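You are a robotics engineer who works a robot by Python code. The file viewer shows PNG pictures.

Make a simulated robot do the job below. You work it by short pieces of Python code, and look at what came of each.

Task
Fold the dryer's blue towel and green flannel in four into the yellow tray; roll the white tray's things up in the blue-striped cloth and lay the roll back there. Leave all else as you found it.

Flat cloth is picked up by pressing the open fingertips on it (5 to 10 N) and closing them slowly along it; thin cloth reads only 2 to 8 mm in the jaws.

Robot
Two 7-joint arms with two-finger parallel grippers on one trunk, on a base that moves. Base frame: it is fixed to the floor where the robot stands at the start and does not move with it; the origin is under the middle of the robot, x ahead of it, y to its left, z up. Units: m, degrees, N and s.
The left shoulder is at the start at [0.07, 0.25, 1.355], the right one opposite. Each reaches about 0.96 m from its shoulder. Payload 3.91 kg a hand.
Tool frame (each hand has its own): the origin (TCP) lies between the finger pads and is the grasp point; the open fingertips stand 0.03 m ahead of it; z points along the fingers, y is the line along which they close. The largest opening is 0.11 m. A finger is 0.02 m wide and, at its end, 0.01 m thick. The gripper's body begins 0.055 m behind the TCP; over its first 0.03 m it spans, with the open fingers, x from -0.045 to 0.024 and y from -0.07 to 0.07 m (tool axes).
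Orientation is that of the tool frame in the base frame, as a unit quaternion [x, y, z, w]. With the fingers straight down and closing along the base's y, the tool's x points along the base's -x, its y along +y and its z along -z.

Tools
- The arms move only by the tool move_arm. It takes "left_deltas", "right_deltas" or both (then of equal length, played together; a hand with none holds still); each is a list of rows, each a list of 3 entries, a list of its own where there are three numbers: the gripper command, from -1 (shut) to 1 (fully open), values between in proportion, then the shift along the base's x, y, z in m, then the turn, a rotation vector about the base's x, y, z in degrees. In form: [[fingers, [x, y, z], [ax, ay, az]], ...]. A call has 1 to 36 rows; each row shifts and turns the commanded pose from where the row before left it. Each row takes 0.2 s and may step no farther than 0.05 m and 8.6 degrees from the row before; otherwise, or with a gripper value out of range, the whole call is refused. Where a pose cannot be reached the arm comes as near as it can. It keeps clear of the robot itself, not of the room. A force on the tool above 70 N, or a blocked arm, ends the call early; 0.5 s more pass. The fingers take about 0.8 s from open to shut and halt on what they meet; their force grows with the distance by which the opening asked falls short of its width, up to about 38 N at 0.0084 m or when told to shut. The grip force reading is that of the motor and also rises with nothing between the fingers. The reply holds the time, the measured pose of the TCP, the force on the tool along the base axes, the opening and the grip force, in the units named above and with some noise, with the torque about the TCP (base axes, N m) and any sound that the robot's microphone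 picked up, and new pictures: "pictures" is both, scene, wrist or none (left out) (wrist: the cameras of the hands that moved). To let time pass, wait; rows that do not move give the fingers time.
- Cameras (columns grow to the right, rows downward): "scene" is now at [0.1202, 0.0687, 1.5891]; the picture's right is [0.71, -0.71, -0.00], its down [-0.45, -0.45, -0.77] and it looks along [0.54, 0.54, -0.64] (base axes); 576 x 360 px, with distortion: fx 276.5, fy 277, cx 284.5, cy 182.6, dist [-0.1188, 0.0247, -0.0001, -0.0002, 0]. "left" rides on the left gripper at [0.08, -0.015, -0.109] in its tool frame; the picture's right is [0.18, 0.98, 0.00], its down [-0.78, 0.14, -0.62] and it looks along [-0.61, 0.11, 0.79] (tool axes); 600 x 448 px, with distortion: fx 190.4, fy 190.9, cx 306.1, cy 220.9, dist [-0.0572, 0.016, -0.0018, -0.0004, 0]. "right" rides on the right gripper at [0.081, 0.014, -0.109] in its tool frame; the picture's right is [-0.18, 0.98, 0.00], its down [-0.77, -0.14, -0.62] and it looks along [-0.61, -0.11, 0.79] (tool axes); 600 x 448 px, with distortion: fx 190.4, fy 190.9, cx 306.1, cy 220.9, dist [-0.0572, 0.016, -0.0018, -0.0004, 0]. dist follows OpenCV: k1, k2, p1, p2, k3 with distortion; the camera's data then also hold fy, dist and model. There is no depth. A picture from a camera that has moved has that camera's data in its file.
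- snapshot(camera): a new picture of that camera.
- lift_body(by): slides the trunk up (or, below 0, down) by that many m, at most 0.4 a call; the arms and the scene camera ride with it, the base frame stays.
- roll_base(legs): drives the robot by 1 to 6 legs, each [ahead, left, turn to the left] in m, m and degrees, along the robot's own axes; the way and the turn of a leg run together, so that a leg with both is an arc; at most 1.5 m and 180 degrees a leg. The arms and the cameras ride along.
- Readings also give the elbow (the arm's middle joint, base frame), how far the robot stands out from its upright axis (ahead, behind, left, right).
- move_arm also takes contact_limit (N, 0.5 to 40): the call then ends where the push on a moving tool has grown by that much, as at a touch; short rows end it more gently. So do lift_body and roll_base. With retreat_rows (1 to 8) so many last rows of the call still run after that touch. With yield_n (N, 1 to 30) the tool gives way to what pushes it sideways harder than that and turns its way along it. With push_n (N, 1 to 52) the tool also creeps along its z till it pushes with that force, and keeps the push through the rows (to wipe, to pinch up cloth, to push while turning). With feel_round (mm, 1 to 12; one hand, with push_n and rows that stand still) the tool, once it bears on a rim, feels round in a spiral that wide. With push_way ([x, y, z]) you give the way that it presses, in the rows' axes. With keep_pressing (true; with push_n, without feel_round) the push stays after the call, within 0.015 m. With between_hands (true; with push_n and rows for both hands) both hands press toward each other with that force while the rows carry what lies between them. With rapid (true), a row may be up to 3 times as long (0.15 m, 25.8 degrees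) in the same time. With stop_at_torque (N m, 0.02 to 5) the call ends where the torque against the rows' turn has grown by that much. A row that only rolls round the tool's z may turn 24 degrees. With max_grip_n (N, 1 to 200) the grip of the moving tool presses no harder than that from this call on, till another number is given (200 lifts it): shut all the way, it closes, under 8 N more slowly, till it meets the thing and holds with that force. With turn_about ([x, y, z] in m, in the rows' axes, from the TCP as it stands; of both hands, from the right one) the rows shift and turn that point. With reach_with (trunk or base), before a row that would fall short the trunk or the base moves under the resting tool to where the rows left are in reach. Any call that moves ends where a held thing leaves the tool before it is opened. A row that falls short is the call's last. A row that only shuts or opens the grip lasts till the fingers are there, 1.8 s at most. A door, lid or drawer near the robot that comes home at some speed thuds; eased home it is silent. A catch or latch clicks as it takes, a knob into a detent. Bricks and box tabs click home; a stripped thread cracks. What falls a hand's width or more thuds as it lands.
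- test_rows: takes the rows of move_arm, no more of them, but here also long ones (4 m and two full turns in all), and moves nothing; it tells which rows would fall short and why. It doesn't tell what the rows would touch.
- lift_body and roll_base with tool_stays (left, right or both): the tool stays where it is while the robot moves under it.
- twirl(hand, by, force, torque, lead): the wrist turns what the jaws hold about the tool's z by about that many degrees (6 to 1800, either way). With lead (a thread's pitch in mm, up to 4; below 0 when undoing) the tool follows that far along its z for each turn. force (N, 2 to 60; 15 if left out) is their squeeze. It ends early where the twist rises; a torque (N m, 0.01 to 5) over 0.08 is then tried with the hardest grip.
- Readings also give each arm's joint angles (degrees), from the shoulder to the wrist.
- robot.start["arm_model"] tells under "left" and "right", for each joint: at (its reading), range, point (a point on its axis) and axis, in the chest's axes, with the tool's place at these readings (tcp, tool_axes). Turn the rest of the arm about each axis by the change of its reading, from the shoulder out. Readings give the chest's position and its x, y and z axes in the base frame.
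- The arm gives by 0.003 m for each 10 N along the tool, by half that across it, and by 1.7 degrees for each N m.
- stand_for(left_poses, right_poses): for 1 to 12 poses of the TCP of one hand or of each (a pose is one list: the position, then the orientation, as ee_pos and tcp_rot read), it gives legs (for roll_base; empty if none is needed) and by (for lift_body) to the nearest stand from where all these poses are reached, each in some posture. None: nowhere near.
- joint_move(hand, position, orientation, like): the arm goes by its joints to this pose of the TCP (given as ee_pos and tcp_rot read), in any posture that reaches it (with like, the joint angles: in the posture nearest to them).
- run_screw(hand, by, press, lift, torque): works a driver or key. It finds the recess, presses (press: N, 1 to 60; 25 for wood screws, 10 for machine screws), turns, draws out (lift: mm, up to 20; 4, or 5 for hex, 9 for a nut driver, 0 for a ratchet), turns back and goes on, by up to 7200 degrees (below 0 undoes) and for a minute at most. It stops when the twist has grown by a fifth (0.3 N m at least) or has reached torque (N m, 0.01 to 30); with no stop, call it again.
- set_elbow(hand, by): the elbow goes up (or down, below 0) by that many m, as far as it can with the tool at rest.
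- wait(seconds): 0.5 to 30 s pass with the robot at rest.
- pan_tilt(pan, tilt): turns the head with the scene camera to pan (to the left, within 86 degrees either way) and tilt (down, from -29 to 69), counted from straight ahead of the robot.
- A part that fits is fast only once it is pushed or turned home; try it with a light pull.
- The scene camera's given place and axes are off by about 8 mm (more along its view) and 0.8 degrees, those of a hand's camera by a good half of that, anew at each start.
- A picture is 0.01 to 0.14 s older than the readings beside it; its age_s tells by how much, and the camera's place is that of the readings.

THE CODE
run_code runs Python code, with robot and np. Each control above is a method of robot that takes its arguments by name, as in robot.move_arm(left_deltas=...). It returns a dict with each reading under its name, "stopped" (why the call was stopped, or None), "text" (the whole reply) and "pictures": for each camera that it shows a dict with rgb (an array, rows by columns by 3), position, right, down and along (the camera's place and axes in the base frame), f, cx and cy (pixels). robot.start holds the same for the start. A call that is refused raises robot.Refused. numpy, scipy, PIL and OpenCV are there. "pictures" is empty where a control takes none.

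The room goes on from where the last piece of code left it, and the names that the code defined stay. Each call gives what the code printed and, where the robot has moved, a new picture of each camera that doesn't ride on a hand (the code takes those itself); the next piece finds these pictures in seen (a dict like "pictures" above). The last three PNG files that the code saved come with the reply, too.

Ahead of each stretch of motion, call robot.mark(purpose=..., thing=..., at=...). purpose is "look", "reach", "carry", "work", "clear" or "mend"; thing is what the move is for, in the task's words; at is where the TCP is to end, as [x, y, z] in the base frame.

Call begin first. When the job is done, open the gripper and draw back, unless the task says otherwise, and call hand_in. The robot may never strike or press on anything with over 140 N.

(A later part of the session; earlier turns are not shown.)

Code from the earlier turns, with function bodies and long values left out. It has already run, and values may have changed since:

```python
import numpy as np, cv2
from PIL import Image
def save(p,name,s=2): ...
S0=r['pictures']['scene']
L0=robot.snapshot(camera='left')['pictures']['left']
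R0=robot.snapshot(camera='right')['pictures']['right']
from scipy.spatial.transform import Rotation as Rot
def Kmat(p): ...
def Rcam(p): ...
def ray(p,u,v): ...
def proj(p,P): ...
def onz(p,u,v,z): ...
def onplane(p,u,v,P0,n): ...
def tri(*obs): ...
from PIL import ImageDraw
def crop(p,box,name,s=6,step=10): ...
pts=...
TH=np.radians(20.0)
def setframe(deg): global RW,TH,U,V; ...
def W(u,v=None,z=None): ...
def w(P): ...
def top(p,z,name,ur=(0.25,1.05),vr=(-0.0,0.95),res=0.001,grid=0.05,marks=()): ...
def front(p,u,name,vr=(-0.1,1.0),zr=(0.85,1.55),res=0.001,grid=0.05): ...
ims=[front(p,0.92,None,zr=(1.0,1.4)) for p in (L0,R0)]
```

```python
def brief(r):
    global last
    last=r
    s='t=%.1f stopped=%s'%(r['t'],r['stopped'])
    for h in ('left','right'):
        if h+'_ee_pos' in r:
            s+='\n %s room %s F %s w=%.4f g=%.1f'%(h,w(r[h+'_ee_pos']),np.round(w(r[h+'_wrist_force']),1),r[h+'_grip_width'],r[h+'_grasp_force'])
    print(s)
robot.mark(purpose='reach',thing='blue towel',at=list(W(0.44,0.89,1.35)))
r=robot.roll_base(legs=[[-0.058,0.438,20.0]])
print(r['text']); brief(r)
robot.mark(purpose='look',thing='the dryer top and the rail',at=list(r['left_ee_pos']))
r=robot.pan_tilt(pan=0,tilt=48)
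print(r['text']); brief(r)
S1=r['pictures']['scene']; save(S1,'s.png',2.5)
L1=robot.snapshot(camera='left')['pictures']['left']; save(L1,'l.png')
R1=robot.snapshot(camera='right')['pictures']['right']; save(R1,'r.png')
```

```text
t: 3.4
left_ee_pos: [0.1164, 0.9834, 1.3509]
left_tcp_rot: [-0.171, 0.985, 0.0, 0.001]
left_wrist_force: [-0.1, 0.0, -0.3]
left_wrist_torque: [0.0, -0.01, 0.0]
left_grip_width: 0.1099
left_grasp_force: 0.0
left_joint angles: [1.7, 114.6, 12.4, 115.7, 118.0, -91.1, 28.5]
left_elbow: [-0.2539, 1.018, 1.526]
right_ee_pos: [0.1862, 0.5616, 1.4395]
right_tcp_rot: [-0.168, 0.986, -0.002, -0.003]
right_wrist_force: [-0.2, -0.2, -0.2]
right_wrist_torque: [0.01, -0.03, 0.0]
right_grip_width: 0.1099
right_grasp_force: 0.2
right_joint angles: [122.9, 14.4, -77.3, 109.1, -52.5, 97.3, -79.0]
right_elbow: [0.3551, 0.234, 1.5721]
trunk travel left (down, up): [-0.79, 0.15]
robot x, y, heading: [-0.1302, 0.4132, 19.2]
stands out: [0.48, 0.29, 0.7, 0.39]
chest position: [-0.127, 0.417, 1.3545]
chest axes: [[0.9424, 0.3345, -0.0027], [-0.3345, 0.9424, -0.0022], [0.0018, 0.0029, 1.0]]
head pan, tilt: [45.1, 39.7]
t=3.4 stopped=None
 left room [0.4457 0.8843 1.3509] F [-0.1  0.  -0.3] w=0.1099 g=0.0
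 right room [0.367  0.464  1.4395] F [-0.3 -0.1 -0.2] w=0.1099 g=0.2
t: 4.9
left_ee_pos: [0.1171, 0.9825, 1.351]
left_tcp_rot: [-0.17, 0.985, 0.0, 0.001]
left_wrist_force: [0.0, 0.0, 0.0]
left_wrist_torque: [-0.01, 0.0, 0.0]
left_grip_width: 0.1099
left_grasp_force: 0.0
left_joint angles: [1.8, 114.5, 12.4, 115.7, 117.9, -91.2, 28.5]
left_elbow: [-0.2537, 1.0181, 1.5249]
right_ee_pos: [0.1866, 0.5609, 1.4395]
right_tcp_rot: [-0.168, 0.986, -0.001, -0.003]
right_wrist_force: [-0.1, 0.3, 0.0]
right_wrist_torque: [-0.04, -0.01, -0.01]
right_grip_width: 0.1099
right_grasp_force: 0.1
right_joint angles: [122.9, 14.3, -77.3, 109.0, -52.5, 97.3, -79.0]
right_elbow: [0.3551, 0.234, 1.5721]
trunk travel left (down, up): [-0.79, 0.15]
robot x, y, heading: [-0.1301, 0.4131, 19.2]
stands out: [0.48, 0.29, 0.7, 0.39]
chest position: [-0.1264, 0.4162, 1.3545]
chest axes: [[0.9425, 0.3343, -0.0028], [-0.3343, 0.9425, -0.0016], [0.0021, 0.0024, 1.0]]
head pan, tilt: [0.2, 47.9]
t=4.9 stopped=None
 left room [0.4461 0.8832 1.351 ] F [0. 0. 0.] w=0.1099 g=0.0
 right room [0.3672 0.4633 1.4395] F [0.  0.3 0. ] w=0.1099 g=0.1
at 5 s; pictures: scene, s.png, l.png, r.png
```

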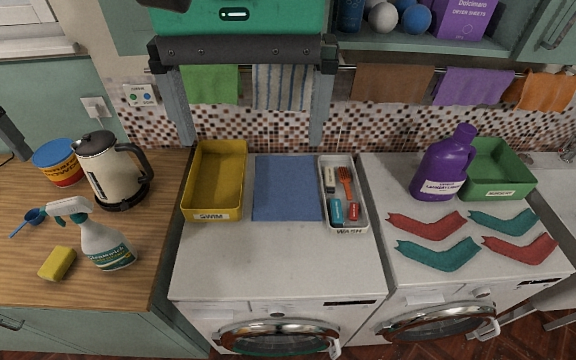

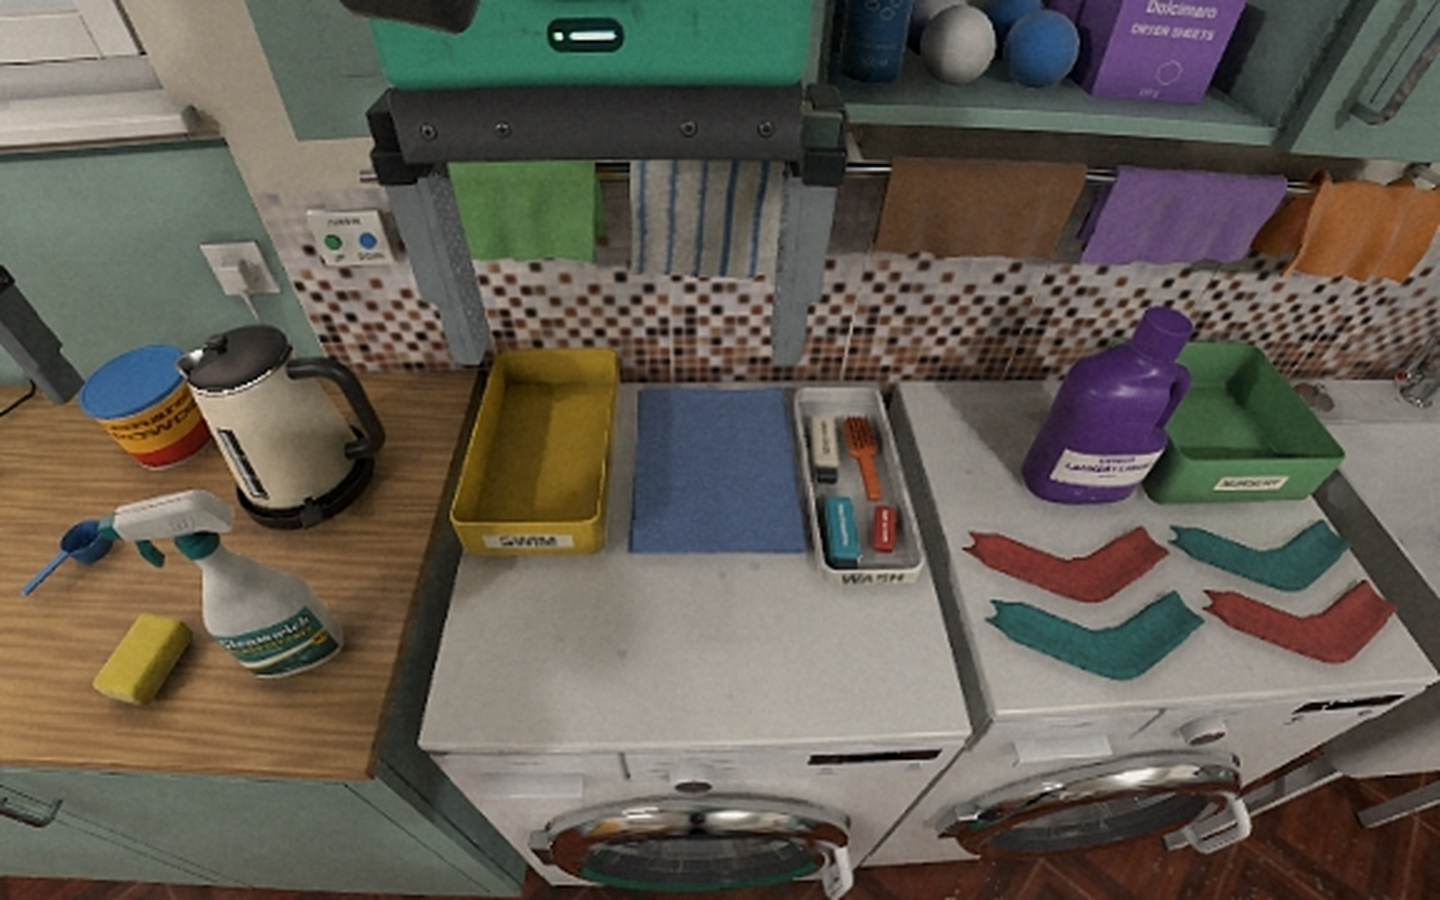

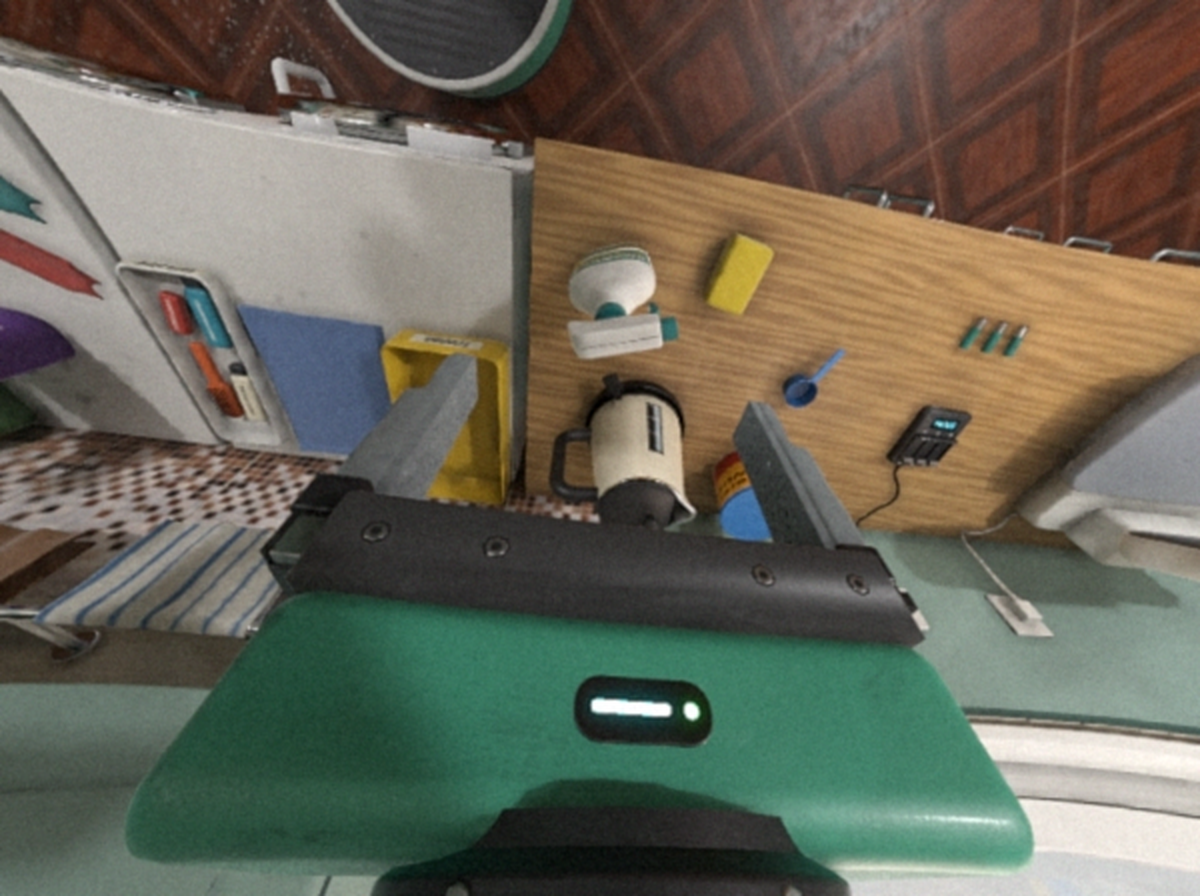

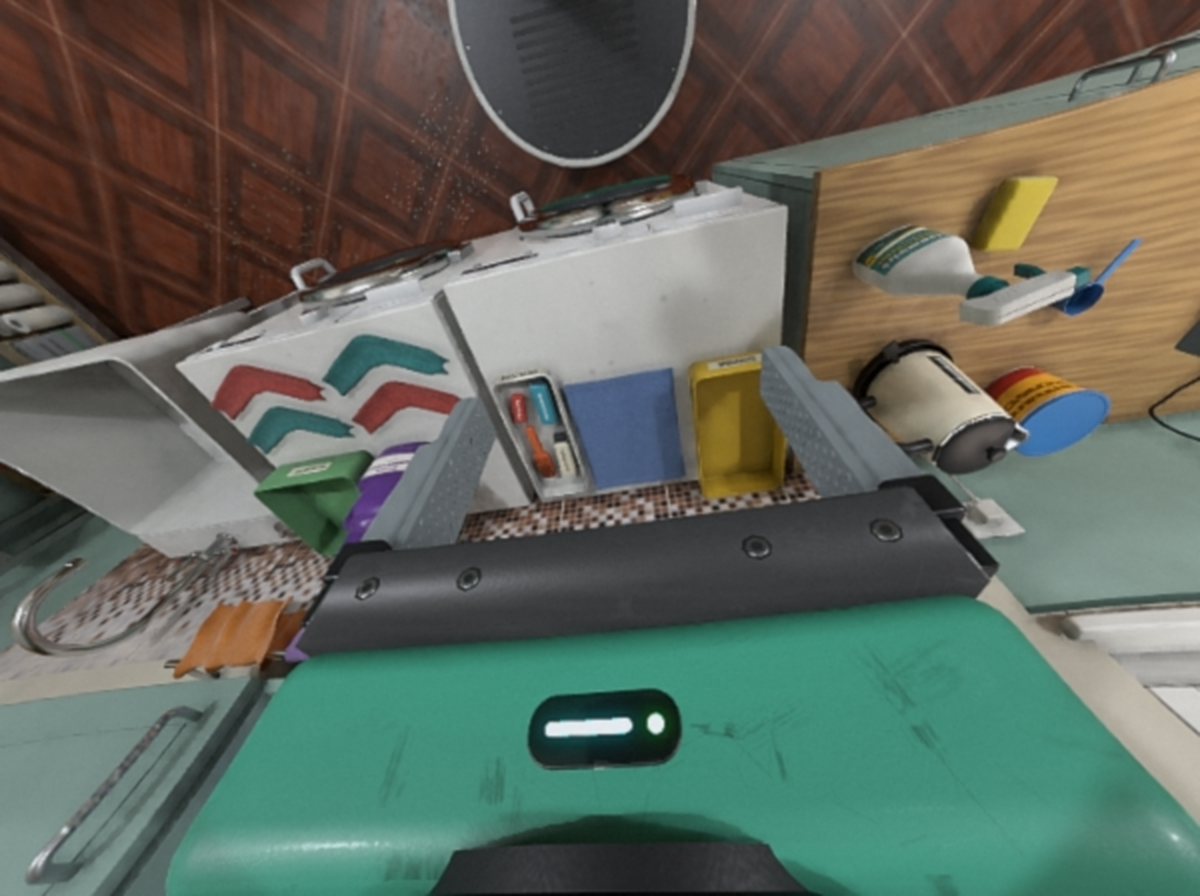

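```python
def snap(cam,n=6):
    ps=[robot.snapshot(camera=cam)['pictures'][cam] for i in range(n)]
    p=dict(ps[-1]); p['rgb']=np.clip(np.mean([q['rgb'].astype(float) for q in ps],0)+.5,0,255).astype(np.uint8)
    for k in ('position','right','down','along'): p[k]=np.mean([q[k] for q in ps],0)
    return p
S1=snap('scene',10); L1=snap('left',10); R1=snap('right',10)
crop(S1,(110,30,370,130),'a.png',5)
crop(S1,(170,130,390,250),'b.png',6)
crop(S1,(160,280,520,360),'c.png',4)
```

```text
at 5 s; pictures: a.png, b.png, c.png
```

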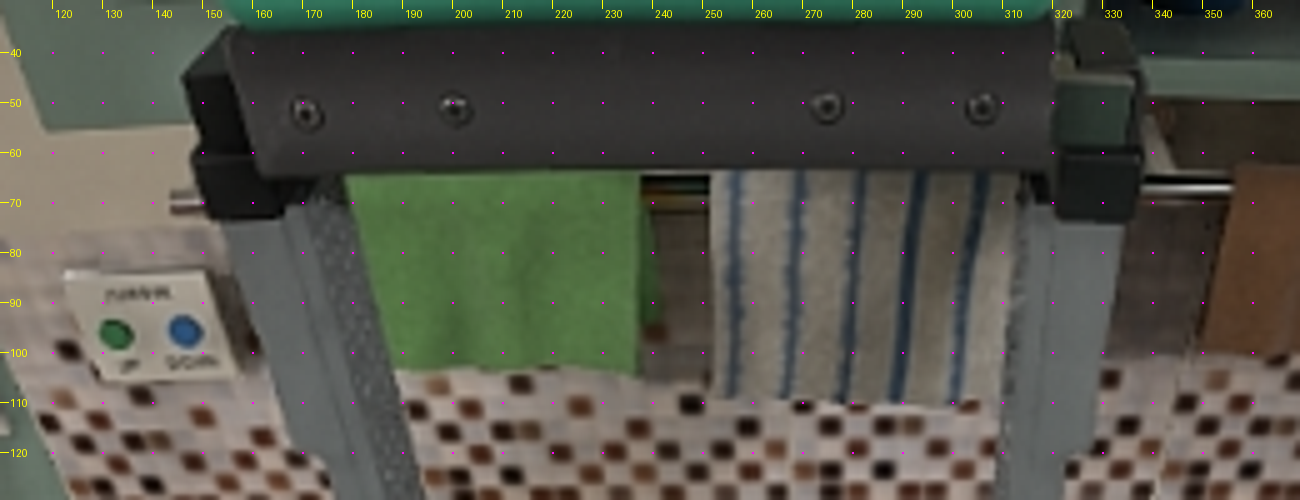

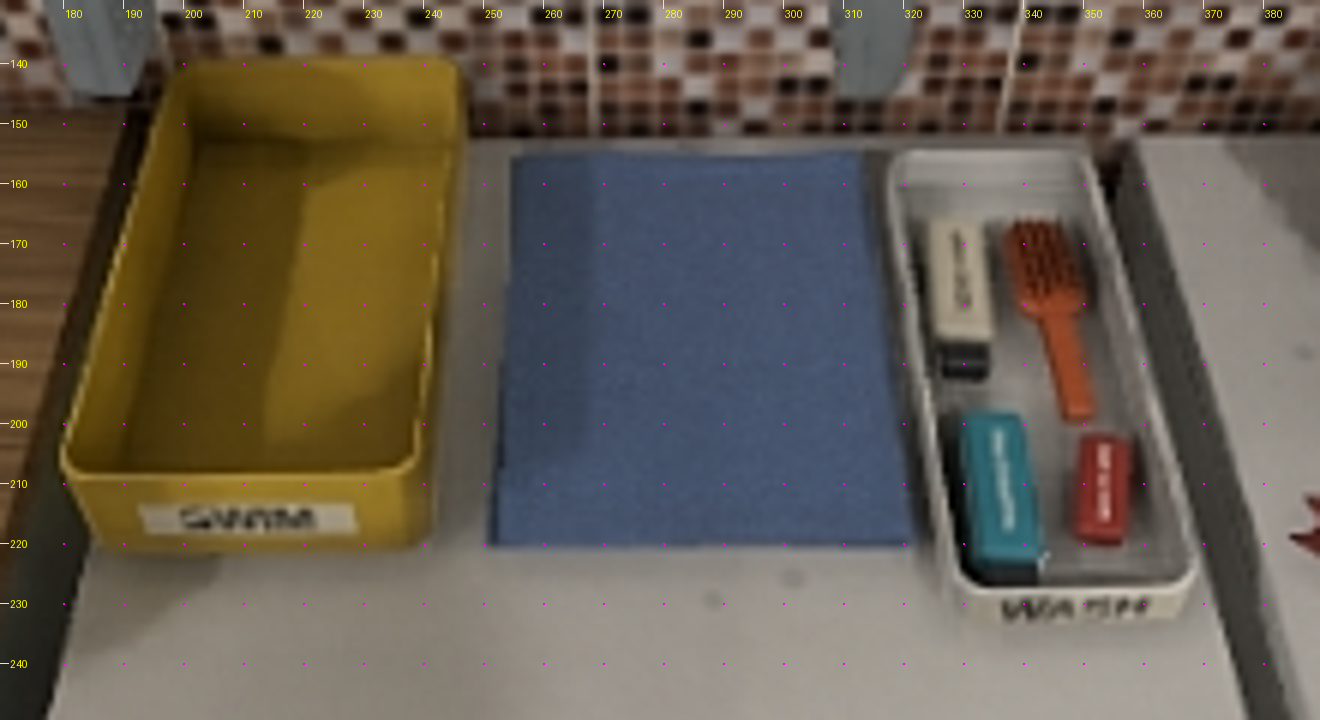

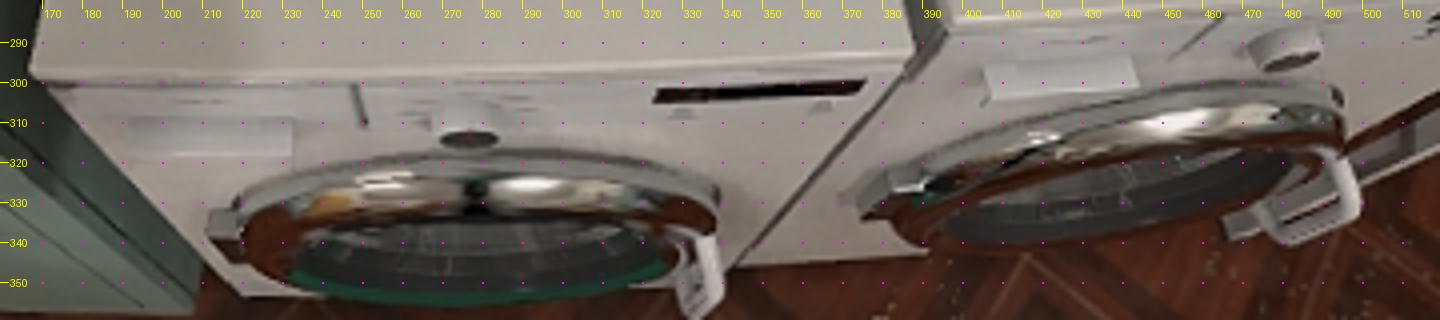

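```python
ims=[top(p,0.853,None,ur=(0.38,1.03),vr=(0.1,0.8)) for p in (S1,R1)]
Image.fromarray(np.hstack([np.array(i) for i in ims])).save('a.png')
crop(L1,(0,230,170,350),'b.png',7)
AM=robot.start['arm_model']
def fk(h,q,chest=None):
    m=AM[h]; R=np.eye(3); t=np.zeros(3); P=[]; A=[]
    for i in range(7):
        p=np.array(m['point'][i]); a=np.array(m['axis'][i]); a=a/np.linalg.norm(a)
        P.append(R@p+t); A.append(R@a)
        Ri=Rot.from_rotvec(a*np.radians(q[i]-m['at'][i])).as_matrix()
        t=t+R@(p-Ri@p); R=R@Ri
    tcp=R@np.array(m['tcp'])+t; Rt=R@np.array(m['tool_axes']).T
    P=np.array(P);A=np.array(A)
    if chest is not None:
        c,Rc=chest; return Rc@tcp+c,Rc@Rt,P@Rc.T+c,A@Rc.T
    return tcp,Rt,P,A
def chest_of(r): return np.array(r['chest position']),np.array(r['chest axes']).T
for h in ('left','right'):
    p,R,P,A=fk(h,last[h+'_joint angles'],chest_of(last)); print(p,last[h+'_ee_pos'],Rot.from_matrix(R).as_quat(),last[h+'_tcp_rot']); print(w(P))
```

```text
[0.1142 0.9794 1.3534] [0.1171, 0.9825, 1.351] [-0.1708  0.9853  0.0015  0.002 ] [-0.17, 0.985, 0.0, 0.001]
[[0.0912 0.6059 1.3548]
 [0.0918 0.6815 1.3548]
 [0.0912 0.7907 1.4046]
 [0.109  1.0436 1.5251]
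 [0.221  1.0021 1.5374]
 [0.4414 0.8808 1.5434]
 [0.4416 0.881  1.4884]]
[0.1836 0.5576 1.4406] [0.1866, 0.5609, 1.4395] [-0.1685  0.9857 -0.0008 -0.002 ] [-0.168, 0.986, -0.001, -0.003]
[[0.0883 0.2571 1.3548]
 [0.0877 0.1815 1.3548]
 [0.1851 0.151  1.418 ]
 [0.4142 0.099  1.5716]
 [0.409  0.2159 1.5987]
 [0.364  0.4613 1.6306]
 [0.3638 0.4613 1.5756]]
at 5 s; pictures: a.png, b.png
```

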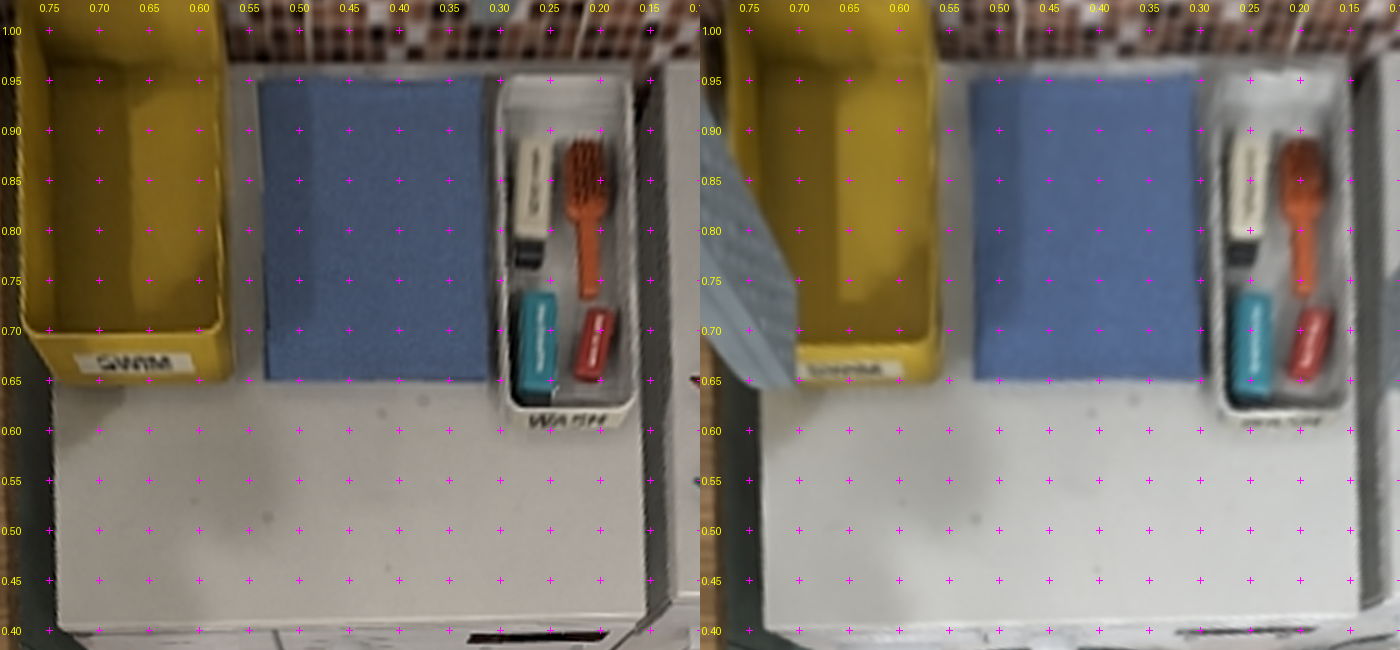

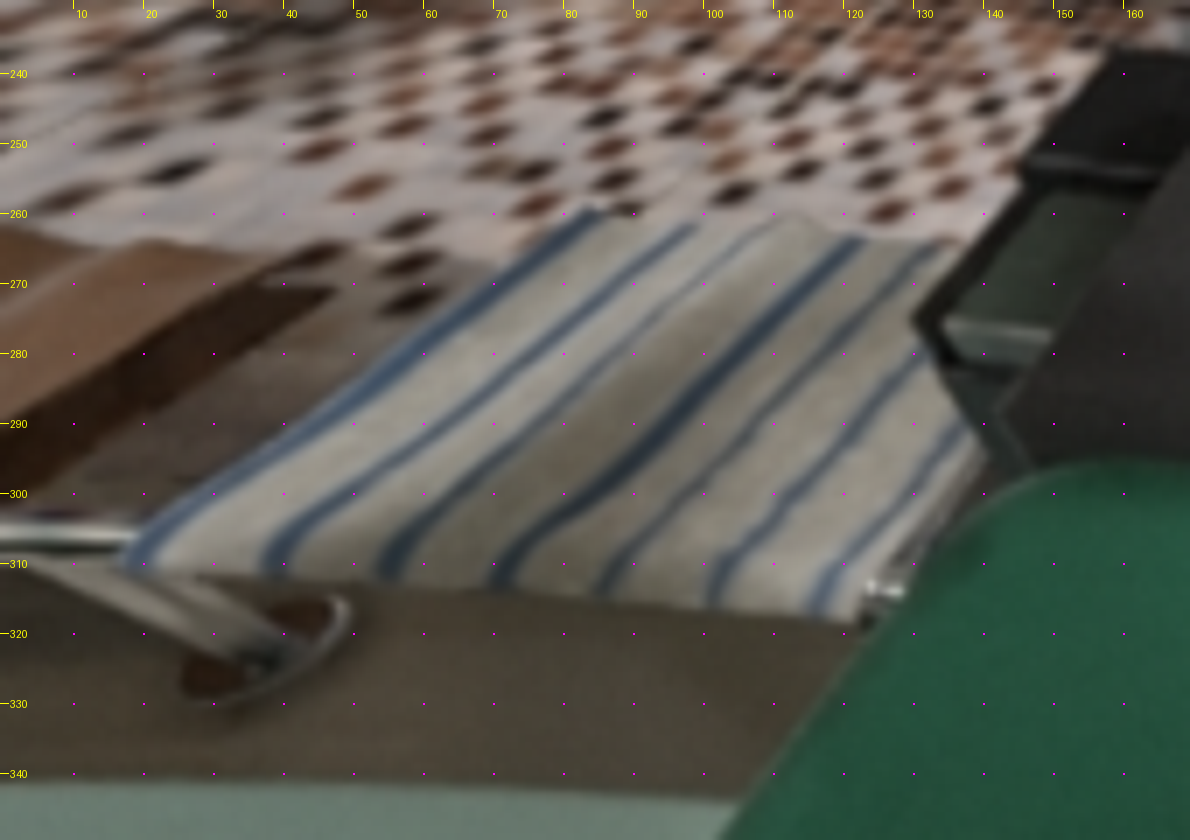

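```python
def T(*o):
    P,e=tri(*o); return w(P),e
print('cab corner',T((S1,118.5,55.5),(S0,137,65)))
print('rail left end',T((S1,143.5,70),(S0,174,81)))
print('spray head',T((S1,72,201),(L1,307,170),(R1,510,149)))
print('shelf right corner',T((S1,511,55),(S0,451,112)))
print('stripe top right',T((S0,305,100),(R0,550,262),(L1,18,311)))
print('stripe bot right',T((S0,299,139.5),(R0,509.5,222.5),(L1,83,259)))
print('green bot right',T((S1,237,104.5),(L0,438,252.5)))
print('green top right',T((S1,237.5,63),(L0,459,303)))
def ori(z,x):
    z=np.array(z,float); z/=np.linalg.norm(z); x=np.array(x,float); x=x-z*(x@z); x/=np.linalg.norm(x)
    return Rot.from_matrix(RW@np.array([x,np.cross(z,x),z]).T)
def g(wd): return float(np.clip(wd/0.11*2-1,-1,1))
GRIP={'left':1.0,'right':1.0}
def pose(h,r=None):
    r=r or last; return w(r[h+'_ee_pos']),Rot.from_quat(r[h+'_tcp_rot'])
from scipy.spatial.transform import Slerp
from scipy.interpolate import PchipInterpolator
def path(h,wps,start=None):
    # wps: list of (pos(room) or None, Rot or None, grip or None, n rows)
    p0,R0_=start or pose(h); g0=GRIP[h]
    ts=[0];Ps=[p0];Rs=[R0_];Gs=[g0]
    for p,R,gg,n in wps:
        ts.append(ts[-1]+n); Ps.append(np.array(p,float) if p is not None else Ps[-1]); Rs.append(R if R is not None else Rs[-1]); Gs.append(gg if gg is not None else Gs[-1])
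    tt=np.arange(ts[-1]+1)
    P=PchipInterpolator(ts,np.array(Ps))(tt) if len(ts)>2 else np.array([np.interp(tt,ts,np.array(Ps)[:,i]) for i in range(3)]).T
    RR=Slerp(ts,Rot.concatenate(Rs))(tt); G=np.interp(tt,ts,Gs)
    return P,RR,G
def rows_of(P,RR,G):
    return [[float(G[i]),[float(x) for x in W(P[i]-P[i-1])],[float(x) for x in np.degrees((RR[i]*RR[i-1].inv()).as_rotvec())]] for i in range(1,len(P))]
def rows(h,wps,start=None): return rows_of(*path(h,wps,start))
def mx(rs): return round(max(np.linalg.norm(r[1]) for r in rs),4),round(max(np.linalg.norm(r[2]) for r in rs),2),len(rs)
def go(L=None,R=None,test=False,**kw):
    a={}
    if L is not None: a['left_deltas']=L
    if R is not None: a['right_deltas']=R
    if test:
        print([mx(v) for v in a.values()]); print(robot.test_rows(**a)['text']); return
    r=robot.move_arm(**a,**kw)
    if L is not None: GRIP['left']=L[-1][0]
    if R is not None: GRIP['right']=R[-1][0]
    brief(r); return r
def joints():
    for h in ('left','right'): print(h,last[h+'_joint angles'],'elbow',w(last[h+'_elbow']))
    print('chest',w(last['chest position']))
DL=ori([0,0,-1],[0,1,0]); DR=ori([0,0,-1],[0,-1,0])
Lr=rows('left',[((0.55,0.66,1.30),Slerp([0,1],Rot.concatenate([pose('left')[1],DL]))(0.5),g(0.09),7),((0.62,0.52,1.18),DL,g(0.07),7)])
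Rr=rows('right',[((0.50,0.36,1.33),Slerp([0,1],Rot.concatenate([pose('right')[1],DR]))(0.5),g(0.09),7),((0.62,0.32,1.18),DR,g(0.07),7)])
go(Lr,Rr,test=True)
def P7(p,R): return list(W(p))+list(R.as_quat())
print(robot.stand_for(left_poses=[P7((0.805,0.5,0.88),DL),P7((0.47,0.5,0.88),DL)],right_poses=[P7((0.805,0.34,0.88),DR),P7((0.47,0.34,0.88),DR)])['text'])
```

```text
cab corner (array([0.6835, 0.7555, 1.3642]), [0.0019, 0.0019])
rail left end (array([0.8605, 0.8099, 1.2488]), [0.0024, 0.0024])
spray head (array([0.4979, 0.8935, 1.1361]), [0.0072, 0.003, 0.0087])
shelf right corner (array([ 0.7338, -0.0703,  1.3563]), [0.0, 0.0])
stripe top right (array([0.8843, 0.3016, 1.2553]), [0.0069, 0.0031, 0.0071])
stripe bot right (array([0.871 , 0.3128, 1.1186]), [0.0042, 0.0016, 0.0046])
green bot right (array([0.8819, 0.5726, 1.1292]), [0.0053, 0.0053])
green top right (array([0.8996, 0.558 , 1.2532]), [0.008, 0.008])
[(np.float64(0.041), np.float64(6.4), 14), (np.float64(0.0304), np.float64(6.48), 14)]
left hand would fall short: row 12, 13, 14 (row 12: joint 1, 2 at its end (1 is at the shoulder); short by 0.021 m and 4.0 degrees; another posture of the arm reaches the last pose; with reach_with the robot looks for a place from which the rows are in reach)
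right hand would fall short: row 11, 12, 13, 14 (row 11: joint 7 at its end (1 is at the shoulder); short by 0.016 m and 4.0 degrees; another posture of the arm reaches the last pose; with reach_with the robot looks for a place from which the rows are in reach)
legs: [[0.075, -0.3, 0.0], [0.0, 0.0, 15.0]]
by: -0.3
at 5 s; pictures: scene
```

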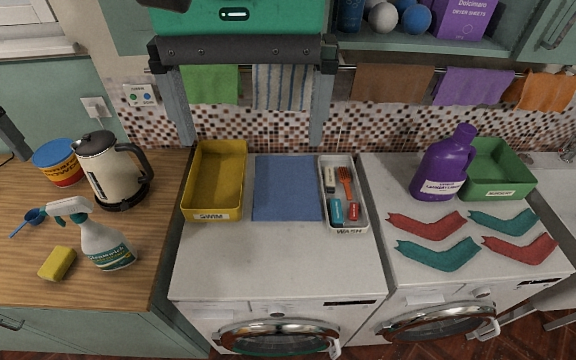

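```python
from scipy.optimize import least_squares
def ik(h,p,R,q0,chest,elbow=None,wel=0.02,wq=0.0005):
    m=AM[h]; lo,hi=np.array(m['range']).T; Pb=W(p); Rm=R.as_matrix()
    def f(q):
        t,Rt,P,A=fk(h,q,chest)
        e=[(t-Pb),0.3*Rot.from_matrix(Rt@Rm.T).as_rotvec(),wq*np.radians(q-q0)]
        if elbow is not None: e.append([wel*(P[3][2]-elbow)])
        return np.concatenate(e)
    q0=np.clip(np.array(q0,float),lo+.5,hi-.5)
    s=least_squares(f,q0,bounds=(lo,hi),x_scale=50,max_nfev=60)
    t,Rt,P,A=fk(h,s.x,chest)
    return s.x,np.linalg.norm(t-Pb),np.degrees(np.linalg.norm(Rot.from_matrix(Rt@Rm.T).as_rotvec())),w(P[3])
def PH(h,phi):
    a=np.radians(phi); return ori([np.cos(a),0,np.sin(a)],[0,1 if h=='left' else -1,0])
c0,Rc0=chest_of(last)
rng=np.random.default_rng(0)
def sols(h,p,R,ch,elbow,n=14):
    lo,hi=np.array(AM[h]['range']).T; out=[]
    for i in range(n):
        q0=lo+(hi-lo)*rng.random(7); q0[0]=rng.uniform(20,100); q0[1]=rng.uniform(0,60)
        q,e,a,el=ik(h,p,R,q0,ch,elbow,wq=1e-5)
        if e<0.002 and a<1 and not any(np.abs(q-o[0]).max()<15 for o in out): out.append((q,el))
    return out
ch=(c0+[0,0,-0.15],Rc0)
for h,v in (('left',0.5),('right',0.34)):
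    for p,phi in (((0.805,v,0.88),-90),((0.5,v,0.88),-90),((0.47,v,0.88),-35),((0.87,v+0.0,1.14),30)):
        print(h,p,phi)
        for q,el in sols(h,p,PH(h,phi),ch,1.2): print('   ',np.round(q),el)
```

```text
left (0.805, 0.5, 0.88) -90
    [  91.   -2. -136.   34.  -48.   67.  118.] [0.4909 0.6475 1.2   ]
    [ 93. -23. 147.  34.  38.  65.  93.] [0.4635 0.5322 1.2095]
    [ 65. -23.  33.  34. 141.  93.  93.] [0.436  0.5324 1.0645]
    [ 75.   2. -75.  34.  70. -85. -59.] [0.4801 0.6743 1.107 ]
    [  91.   -2. -136.   34.  132.  -67.  -62.] [0.4909 0.6473 1.2   ]
left (0.5, 0.5, 0.88) -90
    [ 118.    5. -147.  112.  -72.   33.  172.] [0.4529 0.7021 1.377 ]
    [  71.   30.  -89.  112. -108.   88.  172.] [0.4301 0.8634 1.0913]
    [  90.   27. -112.  112.   82.  -70.   -4.] [0.4577 0.8444 1.2   ]
left (0.47, 0.5, 0.88) -35
    [  91.   13. -134.  131.   17.  -96.   47.] [0.4852 0.7562 1.1951]
    [-23. -23. -23. 131. -33. -58. -88.] [-0.0328  0.5192  0.8605]
    [ 32.  29. -76. 131. 164.  97. 166.] [0.2866 0.8596 0.9036]
    [  65.   28. -109.  131.    1. -101.   17.] [0.4174 0.8519 1.0455]
    [-23. -23. -23. 131. 147.  58.  92.] [-0.0328  0.5192  0.8606]
left (0.87, 0.5, 1.14) 30
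    [  42.  -23.    7.   68.  -11.   11. -104.] [0.3505 0.5253 0.9419]
    [  84.   16. -105.   68.  -42.  -70.   36.] [0.4795 0.7708 1.1589]
    [ 42. -23.   8.  69. 164. -11.  81.] [0.3505 0.5255 0.9419]
    [  64.   15.  -70.   68.  116.   54. -158.] [0.4477 0.7664 1.0418]
    [ 58.  12. -58.  68. -72. -47.  18.] [0.4325 0.7475 1.0049]
    [  91.   14. -118.   68.  147.   75. -138.] [0.4855 0.7549 1.2   ]
right (0.805, 0.34, 0.88) -90
    [ 66. -23.  36.  35. 138.  93.  90.] [0.435  0.3242 1.0655]
    [ 93. -23. 144.  35.  41.  66.  90.] [0.462  0.3239 1.2091]
    [  91.   -1. -135.   35.  130.  -67.  -64.] [0.4878 0.1994 1.2   ]
    [  91.   -1. -135.   35.  -50.   67.  116.] [0.4878 0.1995 1.1999]
    [ 66. -23.  36.  35. -42. -93. -90.] [0.435  0.3242 1.0654]
    [  85.    3. -110.   35.  104.  -75.  -60.] [0.486  0.1762 1.1635]
right (0.5, 0.34, 0.88) -90
    [ 116.   10. -145.  112.  -77.   37.  172.] [0.4501 0.12   1.3639]
    [  90.   30. -112.  112.   82.  -70.   -6.] [ 0.4435 -0.0023  1.2   ]
    [  81.   32. -100.  112. -103.   79.  172.] [ 0.4305 -0.0164  1.1438]
right (0.47, 0.34, 0.88) -35
    [-22. -23. -20. 132. -28. -58. -93.] [-0.0329  0.3451  0.8597]
    [  91.   16. -136.  132.   14.  -95.   46.] [0.4755 0.0814 1.1998]
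right (0.87, 0.34, 1.14) 30
    [ 42. -23.   9.  69. -25.  11. -89.] [0.3496 0.3328 0.9423]
    [  88.   16. -112.   69.  -38.  -72.   40.] [0.4753 0.0834 1.181 ]
    [ 77.  19. -93.  69. -50. -64.  32.] [0.4628 0.0699 1.1194]
    [  66.   17.  -74.   69.  118.   55. -156.] [0.4441 0.0775 1.0546]
    [ 42. -23.   9.  69. 155. -11.  91.] [0.3496 0.3328 0.9423]
    [  82.   18. -102.   69.  135.   68. -144.] [0.4695 0.0739 1.1492]
at 5 s; pictures: none, as the robot has not moved
```

```python
ch=chest_of(last)
tg={}
for h,v in (('right',0.335),('left',0.505)):
    p=(0.66,v,1.10)
    q,e,a,el=ik(h,p,PH(h,-90),[95,15,-125,80,95,-65,-25],ch,1.42); print(h,np.round(q),e,a,el); tg[h]=(p,q)
    q0=np.array(last[h+'_joint angles'])
    for s in np.linspace(0,1,9):
        t,R,P,A=fk(h,q0+(q-q0)*s,ch); print('  tcp',w(t),'wrist',w(P[5]),'elbow',w(P[3]),'cam',w(t+R@[0.09,0,-0.11]))
```

```text
right [ 101.   21. -117.   85.  103.  -69.  -32.] 1.7189973324224185e-07 4.2473291163257e-05 [0.4607 0.051  1.42  ]
  tcp [0.3632 0.4611 1.4406] wrist [0.364  0.4613 1.6306] elbow [0.4142 0.099  1.5716] cam [0.2737 0.4622 1.551 ]
  tcp [0.3335 0.5162 1.4402] wrist [0.4143 0.4605 1.603 ] elbow [0.4238 0.0934 1.5539] cam [0.3031 0.4995 1.5781]
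  tcp [0.3488 0.5727 1.4726] wrist [0.4624 0.4554 1.5698] elbow [0.4325 0.0876 1.5357] cam [0.3749 0.5299 1.6056]
  tcp [0.4254 0.6144 1.4999] wrist [0.5073 0.4459 1.5315] elbow [0.44   0.0818 1.517 ] cam [0.4847 0.5388 1.6047]
  tcp [0.5444 0.6219 1.4844] wrist [0.5484 0.432  1.4888] elbow [0.4465 0.0758 1.498 ] cam [0.6041 0.5147 1.5562]
  tcp [0.6608 0.585  1.4111] wrist [0.5847 0.4137 1.4424] elbow [0.4518 0.0698 1.4787] cam [0.6946 0.4576 1.4645]
  tcp [0.7283 0.5101 1.2966] wrist [0.6156 0.3913 1.3932] elbow [0.4559 0.0636 1.4592] cam [0.7297 0.3809 1.3559]
  tcp [0.724  0.4184 1.1797] wrist [0.6409 0.365  1.3421] elbow [0.4589 0.0573 1.4396] cam [0.7097 0.3047 1.2638]
  tcp [0.66  0.335 1.1  ] wrist [0.66  0.335 1.29 ] elbow [0.4607 0.051  1.42  ] cam [0.66  0.245 1.21 ]
left [ 101.   20. -117.   84.  104.  -69.  -30.] 1.5073294518973402e-07 3.839324838714338e-05 [0.4702 0.7954 1.42  ]
  tcp [0.4422 0.8813 1.3534] wrist [0.4414 0.8808 1.5434] elbow [0.109  1.0436 1.5251] cam [0.3517 0.8815 1.463 ]
  tcp [0.4521 0.9176 1.2971] wrist [0.4438 0.9585 1.4825] elbow [0.0932 1.0721 1.4433] cam [0.3573 0.9411 1.4004]
  tcp [0.4785 0.9092 1.2294] wrist [0.4683 0.9859 1.4029] elbow [0.1126 1.0814 1.3619] cam [0.3831 0.9592 1.3221]
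  tcp [0.5183 0.8567 1.1688] wrist [0.515  0.959  1.3289] elbow [0.1634 1.0712 1.2962] cam [0.4291 0.9335 1.2485]
  tcp [0.5597 0.7718 1.127 ] wrist [0.571  0.8856 1.2787] elbow [0.2359 1.0424 1.2581] cam [0.4853 0.8719 1.1952]
  tcp [0.5912 0.6744 1.104 ] wrist [0.6188 0.7829 1.2575] elbow [0.3166 0.9974 1.2542] cam [0.5391 0.7904 1.1674]
  tcp [0.6108 0.5868 1.0929] wrist [0.6472 0.6728 1.2584] elbow [0.3905 0.9389 1.2846] cam [0.5838 0.7079 1.1621]
  tcp [0.6287 0.5274 1.0891] wrist [0.6573 0.5756 1.2707] elbow [0.4448 0.8704 1.3433] cam [0.6217 0.6402 1.1754]
  tcp [0.66  0.505 1.1  ] wrist [0.66   0.5049 1.29  ] elbow [0.4702 0.7954 1.42  ] cam [0.66  0.595 1.21 ]
at 5 s; pictures: none, as the robot has not moved
```

```python
def show(h,p,R,elz,q0=None,qg=[95,15,-125,80,95,-65,-25]):
    q,e,a,el=ik(h,p,R,qg,ch,elz); print(h,p,np.round(q),round(e,4),round(a,2),el); tg[h]=(p,q,R)
    q0=np.array(last[h+'_joint angles']) if q0 is None else q0
    for s in np.linspace(0,1,9)[1:]:
        t,R,P,A=fk(h,q0+(q-q0)*s,ch); print('  tcp',w(t),'wrist',w(P[5]),'elbow',w(P[3]),'cam',w(t+R@[0.09,0,-0.11]))
show('right',(0.55,0.335,1.15),PH('right',-90),1.42)
show('left',(0.50,0.56,1.24),PH('left',-90),1.42)
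show('left',(0.52,0.56,1.22),PH('left',-90),1.50)
```

```text
right (0.55, 0.335, 1.15) [ 102.   30. -107.  108.   97.  -77.  -15.] 0.0 0.0 [ 0.4345 -0.0076  1.421 ]
  tcp [0.3208 0.5087 1.4397] wrist [0.3987 0.4518 1.6034] elbow [0.4218 0.0854 1.5537] cam [0.2881 0.4914 1.5769]
  tcp [0.3173 0.5562 1.4742] wrist [0.4309 0.4404 1.573 ] elbow [0.428  0.0718 1.5352] cam [0.3427 0.5147 1.6077]
  tcp [0.3712 0.592  1.5083] wrist [0.4602 0.427  1.5397] elbow [0.4328 0.0583 1.5164] cam [0.436  0.52   1.6123]
  tcp [0.4688 0.6011 1.5034] wrist [0.4862 0.4119 1.5037] elbow [0.4361 0.0449 1.4974] cam [0.5402 0.4973 1.5692]
  tcp [0.5694 0.5734 1.441 ] wrist [0.5086 0.395  1.4654] elbow [0.438  0.0315 1.4782] cam [0.6166 0.4457 1.4818]
  tcp [0.6274 0.5099 1.3344] wrist [0.5268 0.3765 1.425 ] elbow [0.4383 0.0183 1.459 ] cam [0.638  0.3752 1.3788]
  tcp [0.6177 0.4239 1.223 ] wrist [0.5408 0.3564 1.3831] elbow [0.4371 0.0053 1.4399] cam [0.6062 0.3032 1.2972]
  tcp [0.55  0.335 1.15 ] wrist [0.55  0.335 1.34 ] elbow [ 0.4345 -0.0076  1.421 ] cam [0.55  0.245 1.26 ]
left (0.5, 0.56, 1.24) [102.  40. -92. 118. 101. -91. -11.] 0.0 0.0 [0.4075 0.9187 1.422 ]
  tcp [0.4335 0.9014 1.317 ] wrist [0.4284 0.9269 1.5052] elbow [0.0885 1.0677 1.4608] cam [0.3406 0.9196 1.4231]
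  tcp [0.4394 0.89   1.2772] wrist [0.4334 0.9404 1.4603] elbow [0.0963 1.0799 1.3954] cam [0.347  0.9313 1.3769]
  tcp [0.4572 0.851  1.2451] wrist [0.4549 0.9207 1.4218] elbow [0.1304 1.0799 1.34  ] cam [0.3703 0.917  1.3362]
  tcp [0.4789 0.7917 1.2272] wrist [0.4844 0.8715 1.3995] elbow [0.1848 1.0677 1.3041] cam [0.4045 0.8803 1.3098]
  tcp [0.4959 0.7223 1.2231] wrist [0.5103 0.8005 1.3957] elbow [0.2503 1.0443 1.2942] cam [0.4406 0.8274 1.3012]
  tcp [0.5034 0.654  1.2277] wrist [0.5228 0.7175 1.4058] elbow [0.3161 1.0106 1.3125] cam [0.4706 0.7661 1.3087]
  tcp [0.5027 0.5972 1.2344] wrist [0.5182 0.6338 1.4202] elbow [0.3715 0.9682 1.357 ] cam [0.4902 0.7045 1.3268]
  tcp [0.5  0.56 1.24] wrist [0.5    0.5599 1.43  ] elbow [0.4075 0.9187 1.422 ] cam [0.5  0.65 1.35]
left (0.52, 0.56, 1.22) [ 117.   36. -114.  115.  107.  -75.  -17.] 0.0 0.0 [0.3963 0.8974 1.5001]
  tcp [0.4368 0.9009 1.3118] wrist [0.4288 0.9339 1.4987] elbow [0.0863 1.0688 1.4564] cam [0.3423 0.9228 1.4156]
  tcp [0.449  0.8823 1.2675] wrist [0.4381 0.9464 1.4461] elbow [0.0977 1.0806 1.3876] cam [0.3539 0.9309 1.3614]
  tcp [0.4731 0.8309 1.2347] wrist [0.4665 0.9184 1.4032] elbow [0.1397 1.0786 1.3335] cam [0.3845 0.9069 1.3157]
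  tcp [0.4974 0.758  1.219 ] wrist [0.5015 0.857  1.3811] elbow [0.2029 1.0632 1.3058] cam [0.4242 0.8579 1.2888]
  tcp [0.5119 0.6794 1.2166] wrist [0.5282 0.775  1.38  ] elbow [0.2738 1.0356 1.3112] cam [0.4612 0.795  1.2819]
  tcp [0.5148 0.6114 1.2185] wrist [0.5378 0.6881 1.3908] elbow [0.3379 0.9974 1.35  ] cam [0.4885 0.7315 1.2898]
  tcp [0.5137 0.5686 1.2184] wrist [0.5318 0.6121 1.4024] elbow [0.3819 0.9507 1.4164] cam [0.5064 0.68   1.3062]
  tcp [0.52 0.56 1.22] wrist [0.52   0.5599 1.41  ] elbow [0.3963 0.8974 1.5001] cam [0.52 0.65 1.33]
at 5 s; pictures: none, as the robot has not moved
```

```python
show('left',(0.50,0.56,1.25),PH('left',-90),1.44)
for h in ('right','left'):
    p,q,R=tg[h]
    robot.mark(purpose='reach',thing='blue towel',at=list(W(p)))
    r=robot.joint_move(hand=h,position=[float(x) for x in W(p)],orientation=[float(x) for x in R.as_quat()],like=[float(x) for x in q]); brief(r); joints()
L2=snap('left'); R2=snap('right'); save(L2,'l.png'); save(R2,'r.png')
```

```text
left (0.5, 0.56, 1.25) [106.  39. -95. 118. 103. -89. -12.] 0.0 0.0 [0.4034 0.9177 1.4417]
  tcp [0.4335 0.9009 1.3179] wrist [0.4278 0.9278 1.5059] elbow [0.0877 1.0678 1.4605] cam [0.3403 0.9199 1.4235]
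  tcp [0.4402 0.8884 1.2791] wrist [0.433  0.9413 1.4614] elbow [0.0959 1.08   1.3948] cam [0.3471 0.9311 1.3776]
  tcp [0.4588 0.8477 1.2487] wrist [0.4553 0.9208 1.424 ] elbow [0.1312 1.0798 1.3401] cam [0.3714 0.9158 1.3377]
  tcp [0.4808 0.7868 1.233 ] wrist [0.4855 0.8704 1.4035] elbow [0.1871 1.0675 1.3063] cam [0.4064 0.8778 1.3129]
  tcp [0.4974 0.7164 1.2311] wrist [0.5114 0.7982 1.4021] elbow [0.2535 1.0438 1.2997] cam [0.4427 0.8238 1.3065]
  tcp [0.5039 0.6484 1.2371] wrist [0.5233 0.7147 1.4141] elbow [0.3188 1.0099 1.3226] cam [0.4721 0.7623 1.316 ]
  tcp [0.5024 0.5935 1.2443] wrist [0.518  0.6316 1.4297] elbow [0.3719 0.9673 1.3721] cam [0.4908 0.7017 1.3356]
  tcp [0.5  0.56 1.25] wrist [0.5    0.5599 1.44  ] elbow [0.4034 0.9177 1.4417] cam [0.5  0.65 1.36]
t=10.0 stopped=None
 left room [0.4462 0.8833 1.3509] F [-0.1  0.1 -0.2] w=0.1099 g=0.0
 right room [0.5502 0.335  1.1498] F [0.1 0.3 0. ] w=0.1099 g=0.0
left [2.0, 114.4, 12.2, 115.7, 117.8, -91.3, 28.4] elbow [0.1086 1.0437 1.524 ]
right [100.6, 31.2, -104.9, 108.5, 95.5, -78.2, -14.8] elbow [ 0.433  -0.0117  1.4151]
chest [0.0242 0.4339 1.3548]
t=15.1 stopped=None
 left room [0.5001 0.5601 1.2493] F [-0.1  0.1 -0.1] w=0.1099 g=0.1
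 right room [0.5502 0.3341 1.1498] F [-0.1  0.1 -0.2] w=0.1099 g=0.1
left [103.8, 39.7, -91.9, 118.3, 102.5, -91.1, -10.9] elbow [0.4056 0.9187 1.4309]
right [100.7, 31.2, -104.9, 108.7, 95.5, -78.2, -14.7] elbow [ 0.433  -0.0117  1.4151]
chest [0.0253 0.4325 1.3543]
at 15 s; pictures: scene, l.png, r.png
```

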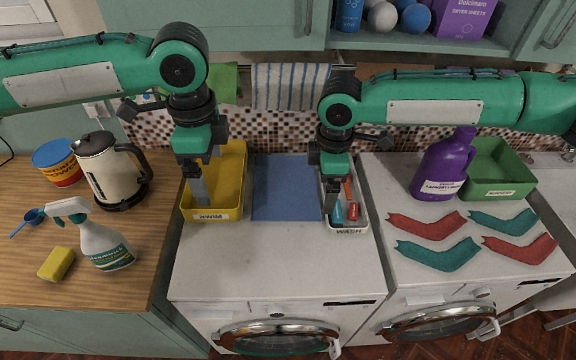

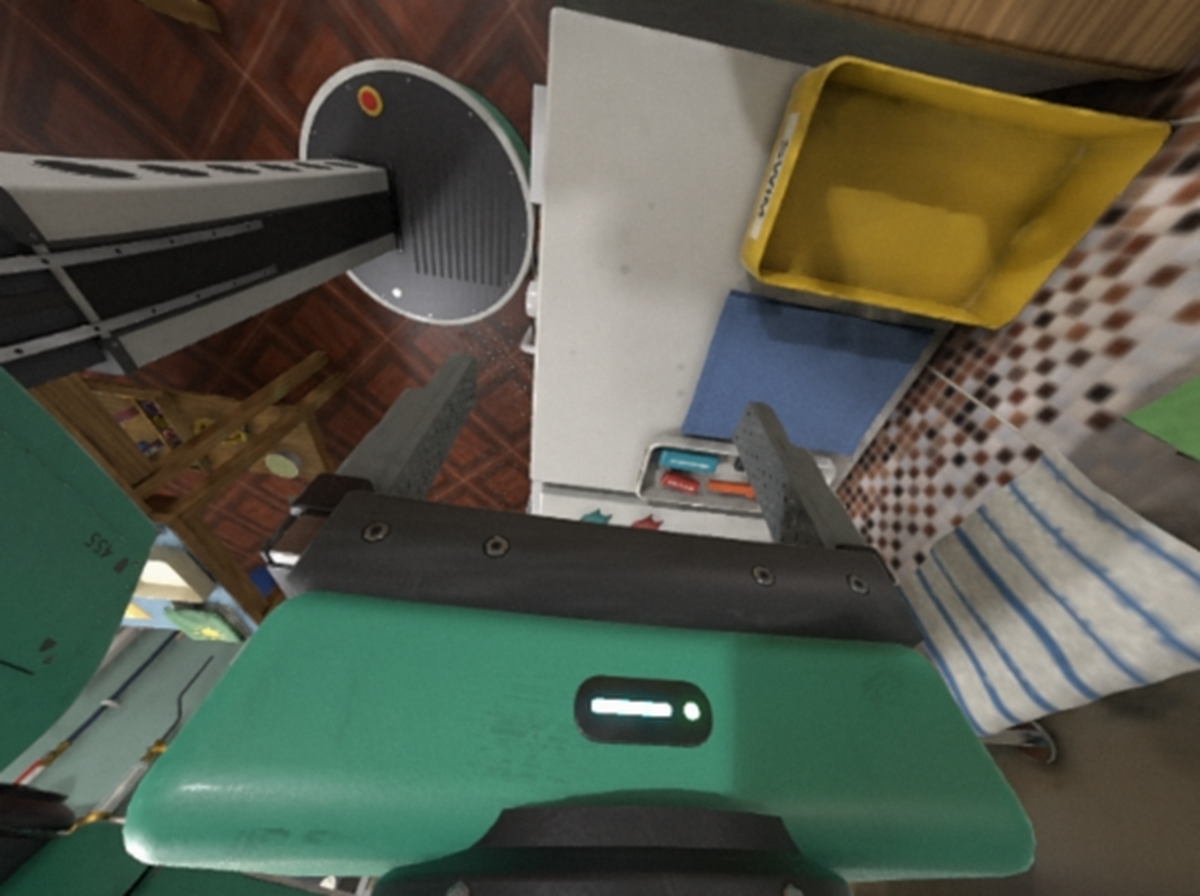

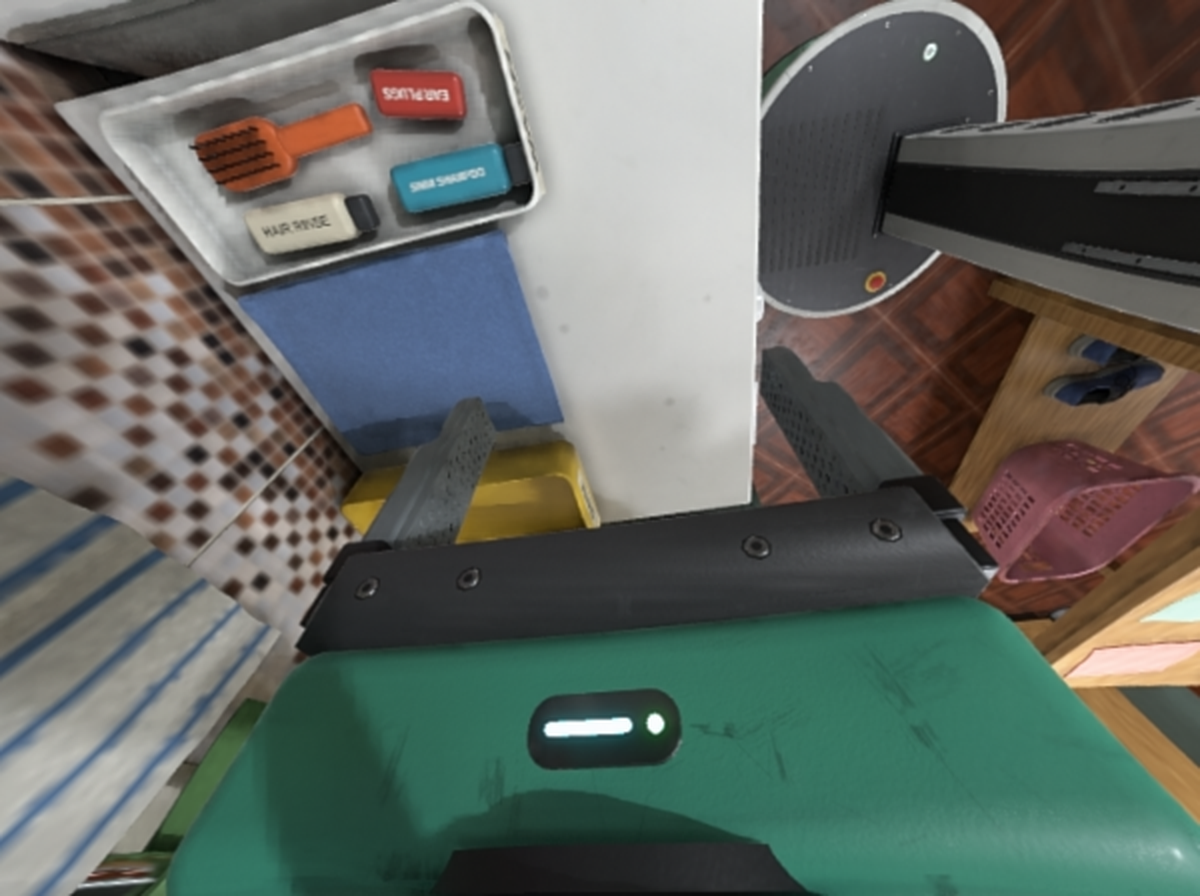

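```python
S2=snap('scene')
ims=[top(p,0.853,None,ur=(0.38,1.03),vr=(0.1,0.8)) for p in (L2,R2)]
Image.fromarray(np.hstack([np.array(i) for i in ims])).save('a.png')
crop(R2,(20,0,300,240),'b.png',5)
crop(L2,(310,10,600,260),'c.png',4)
```

```text
at 15 s; pictures: a.png, b.png, c.png
```

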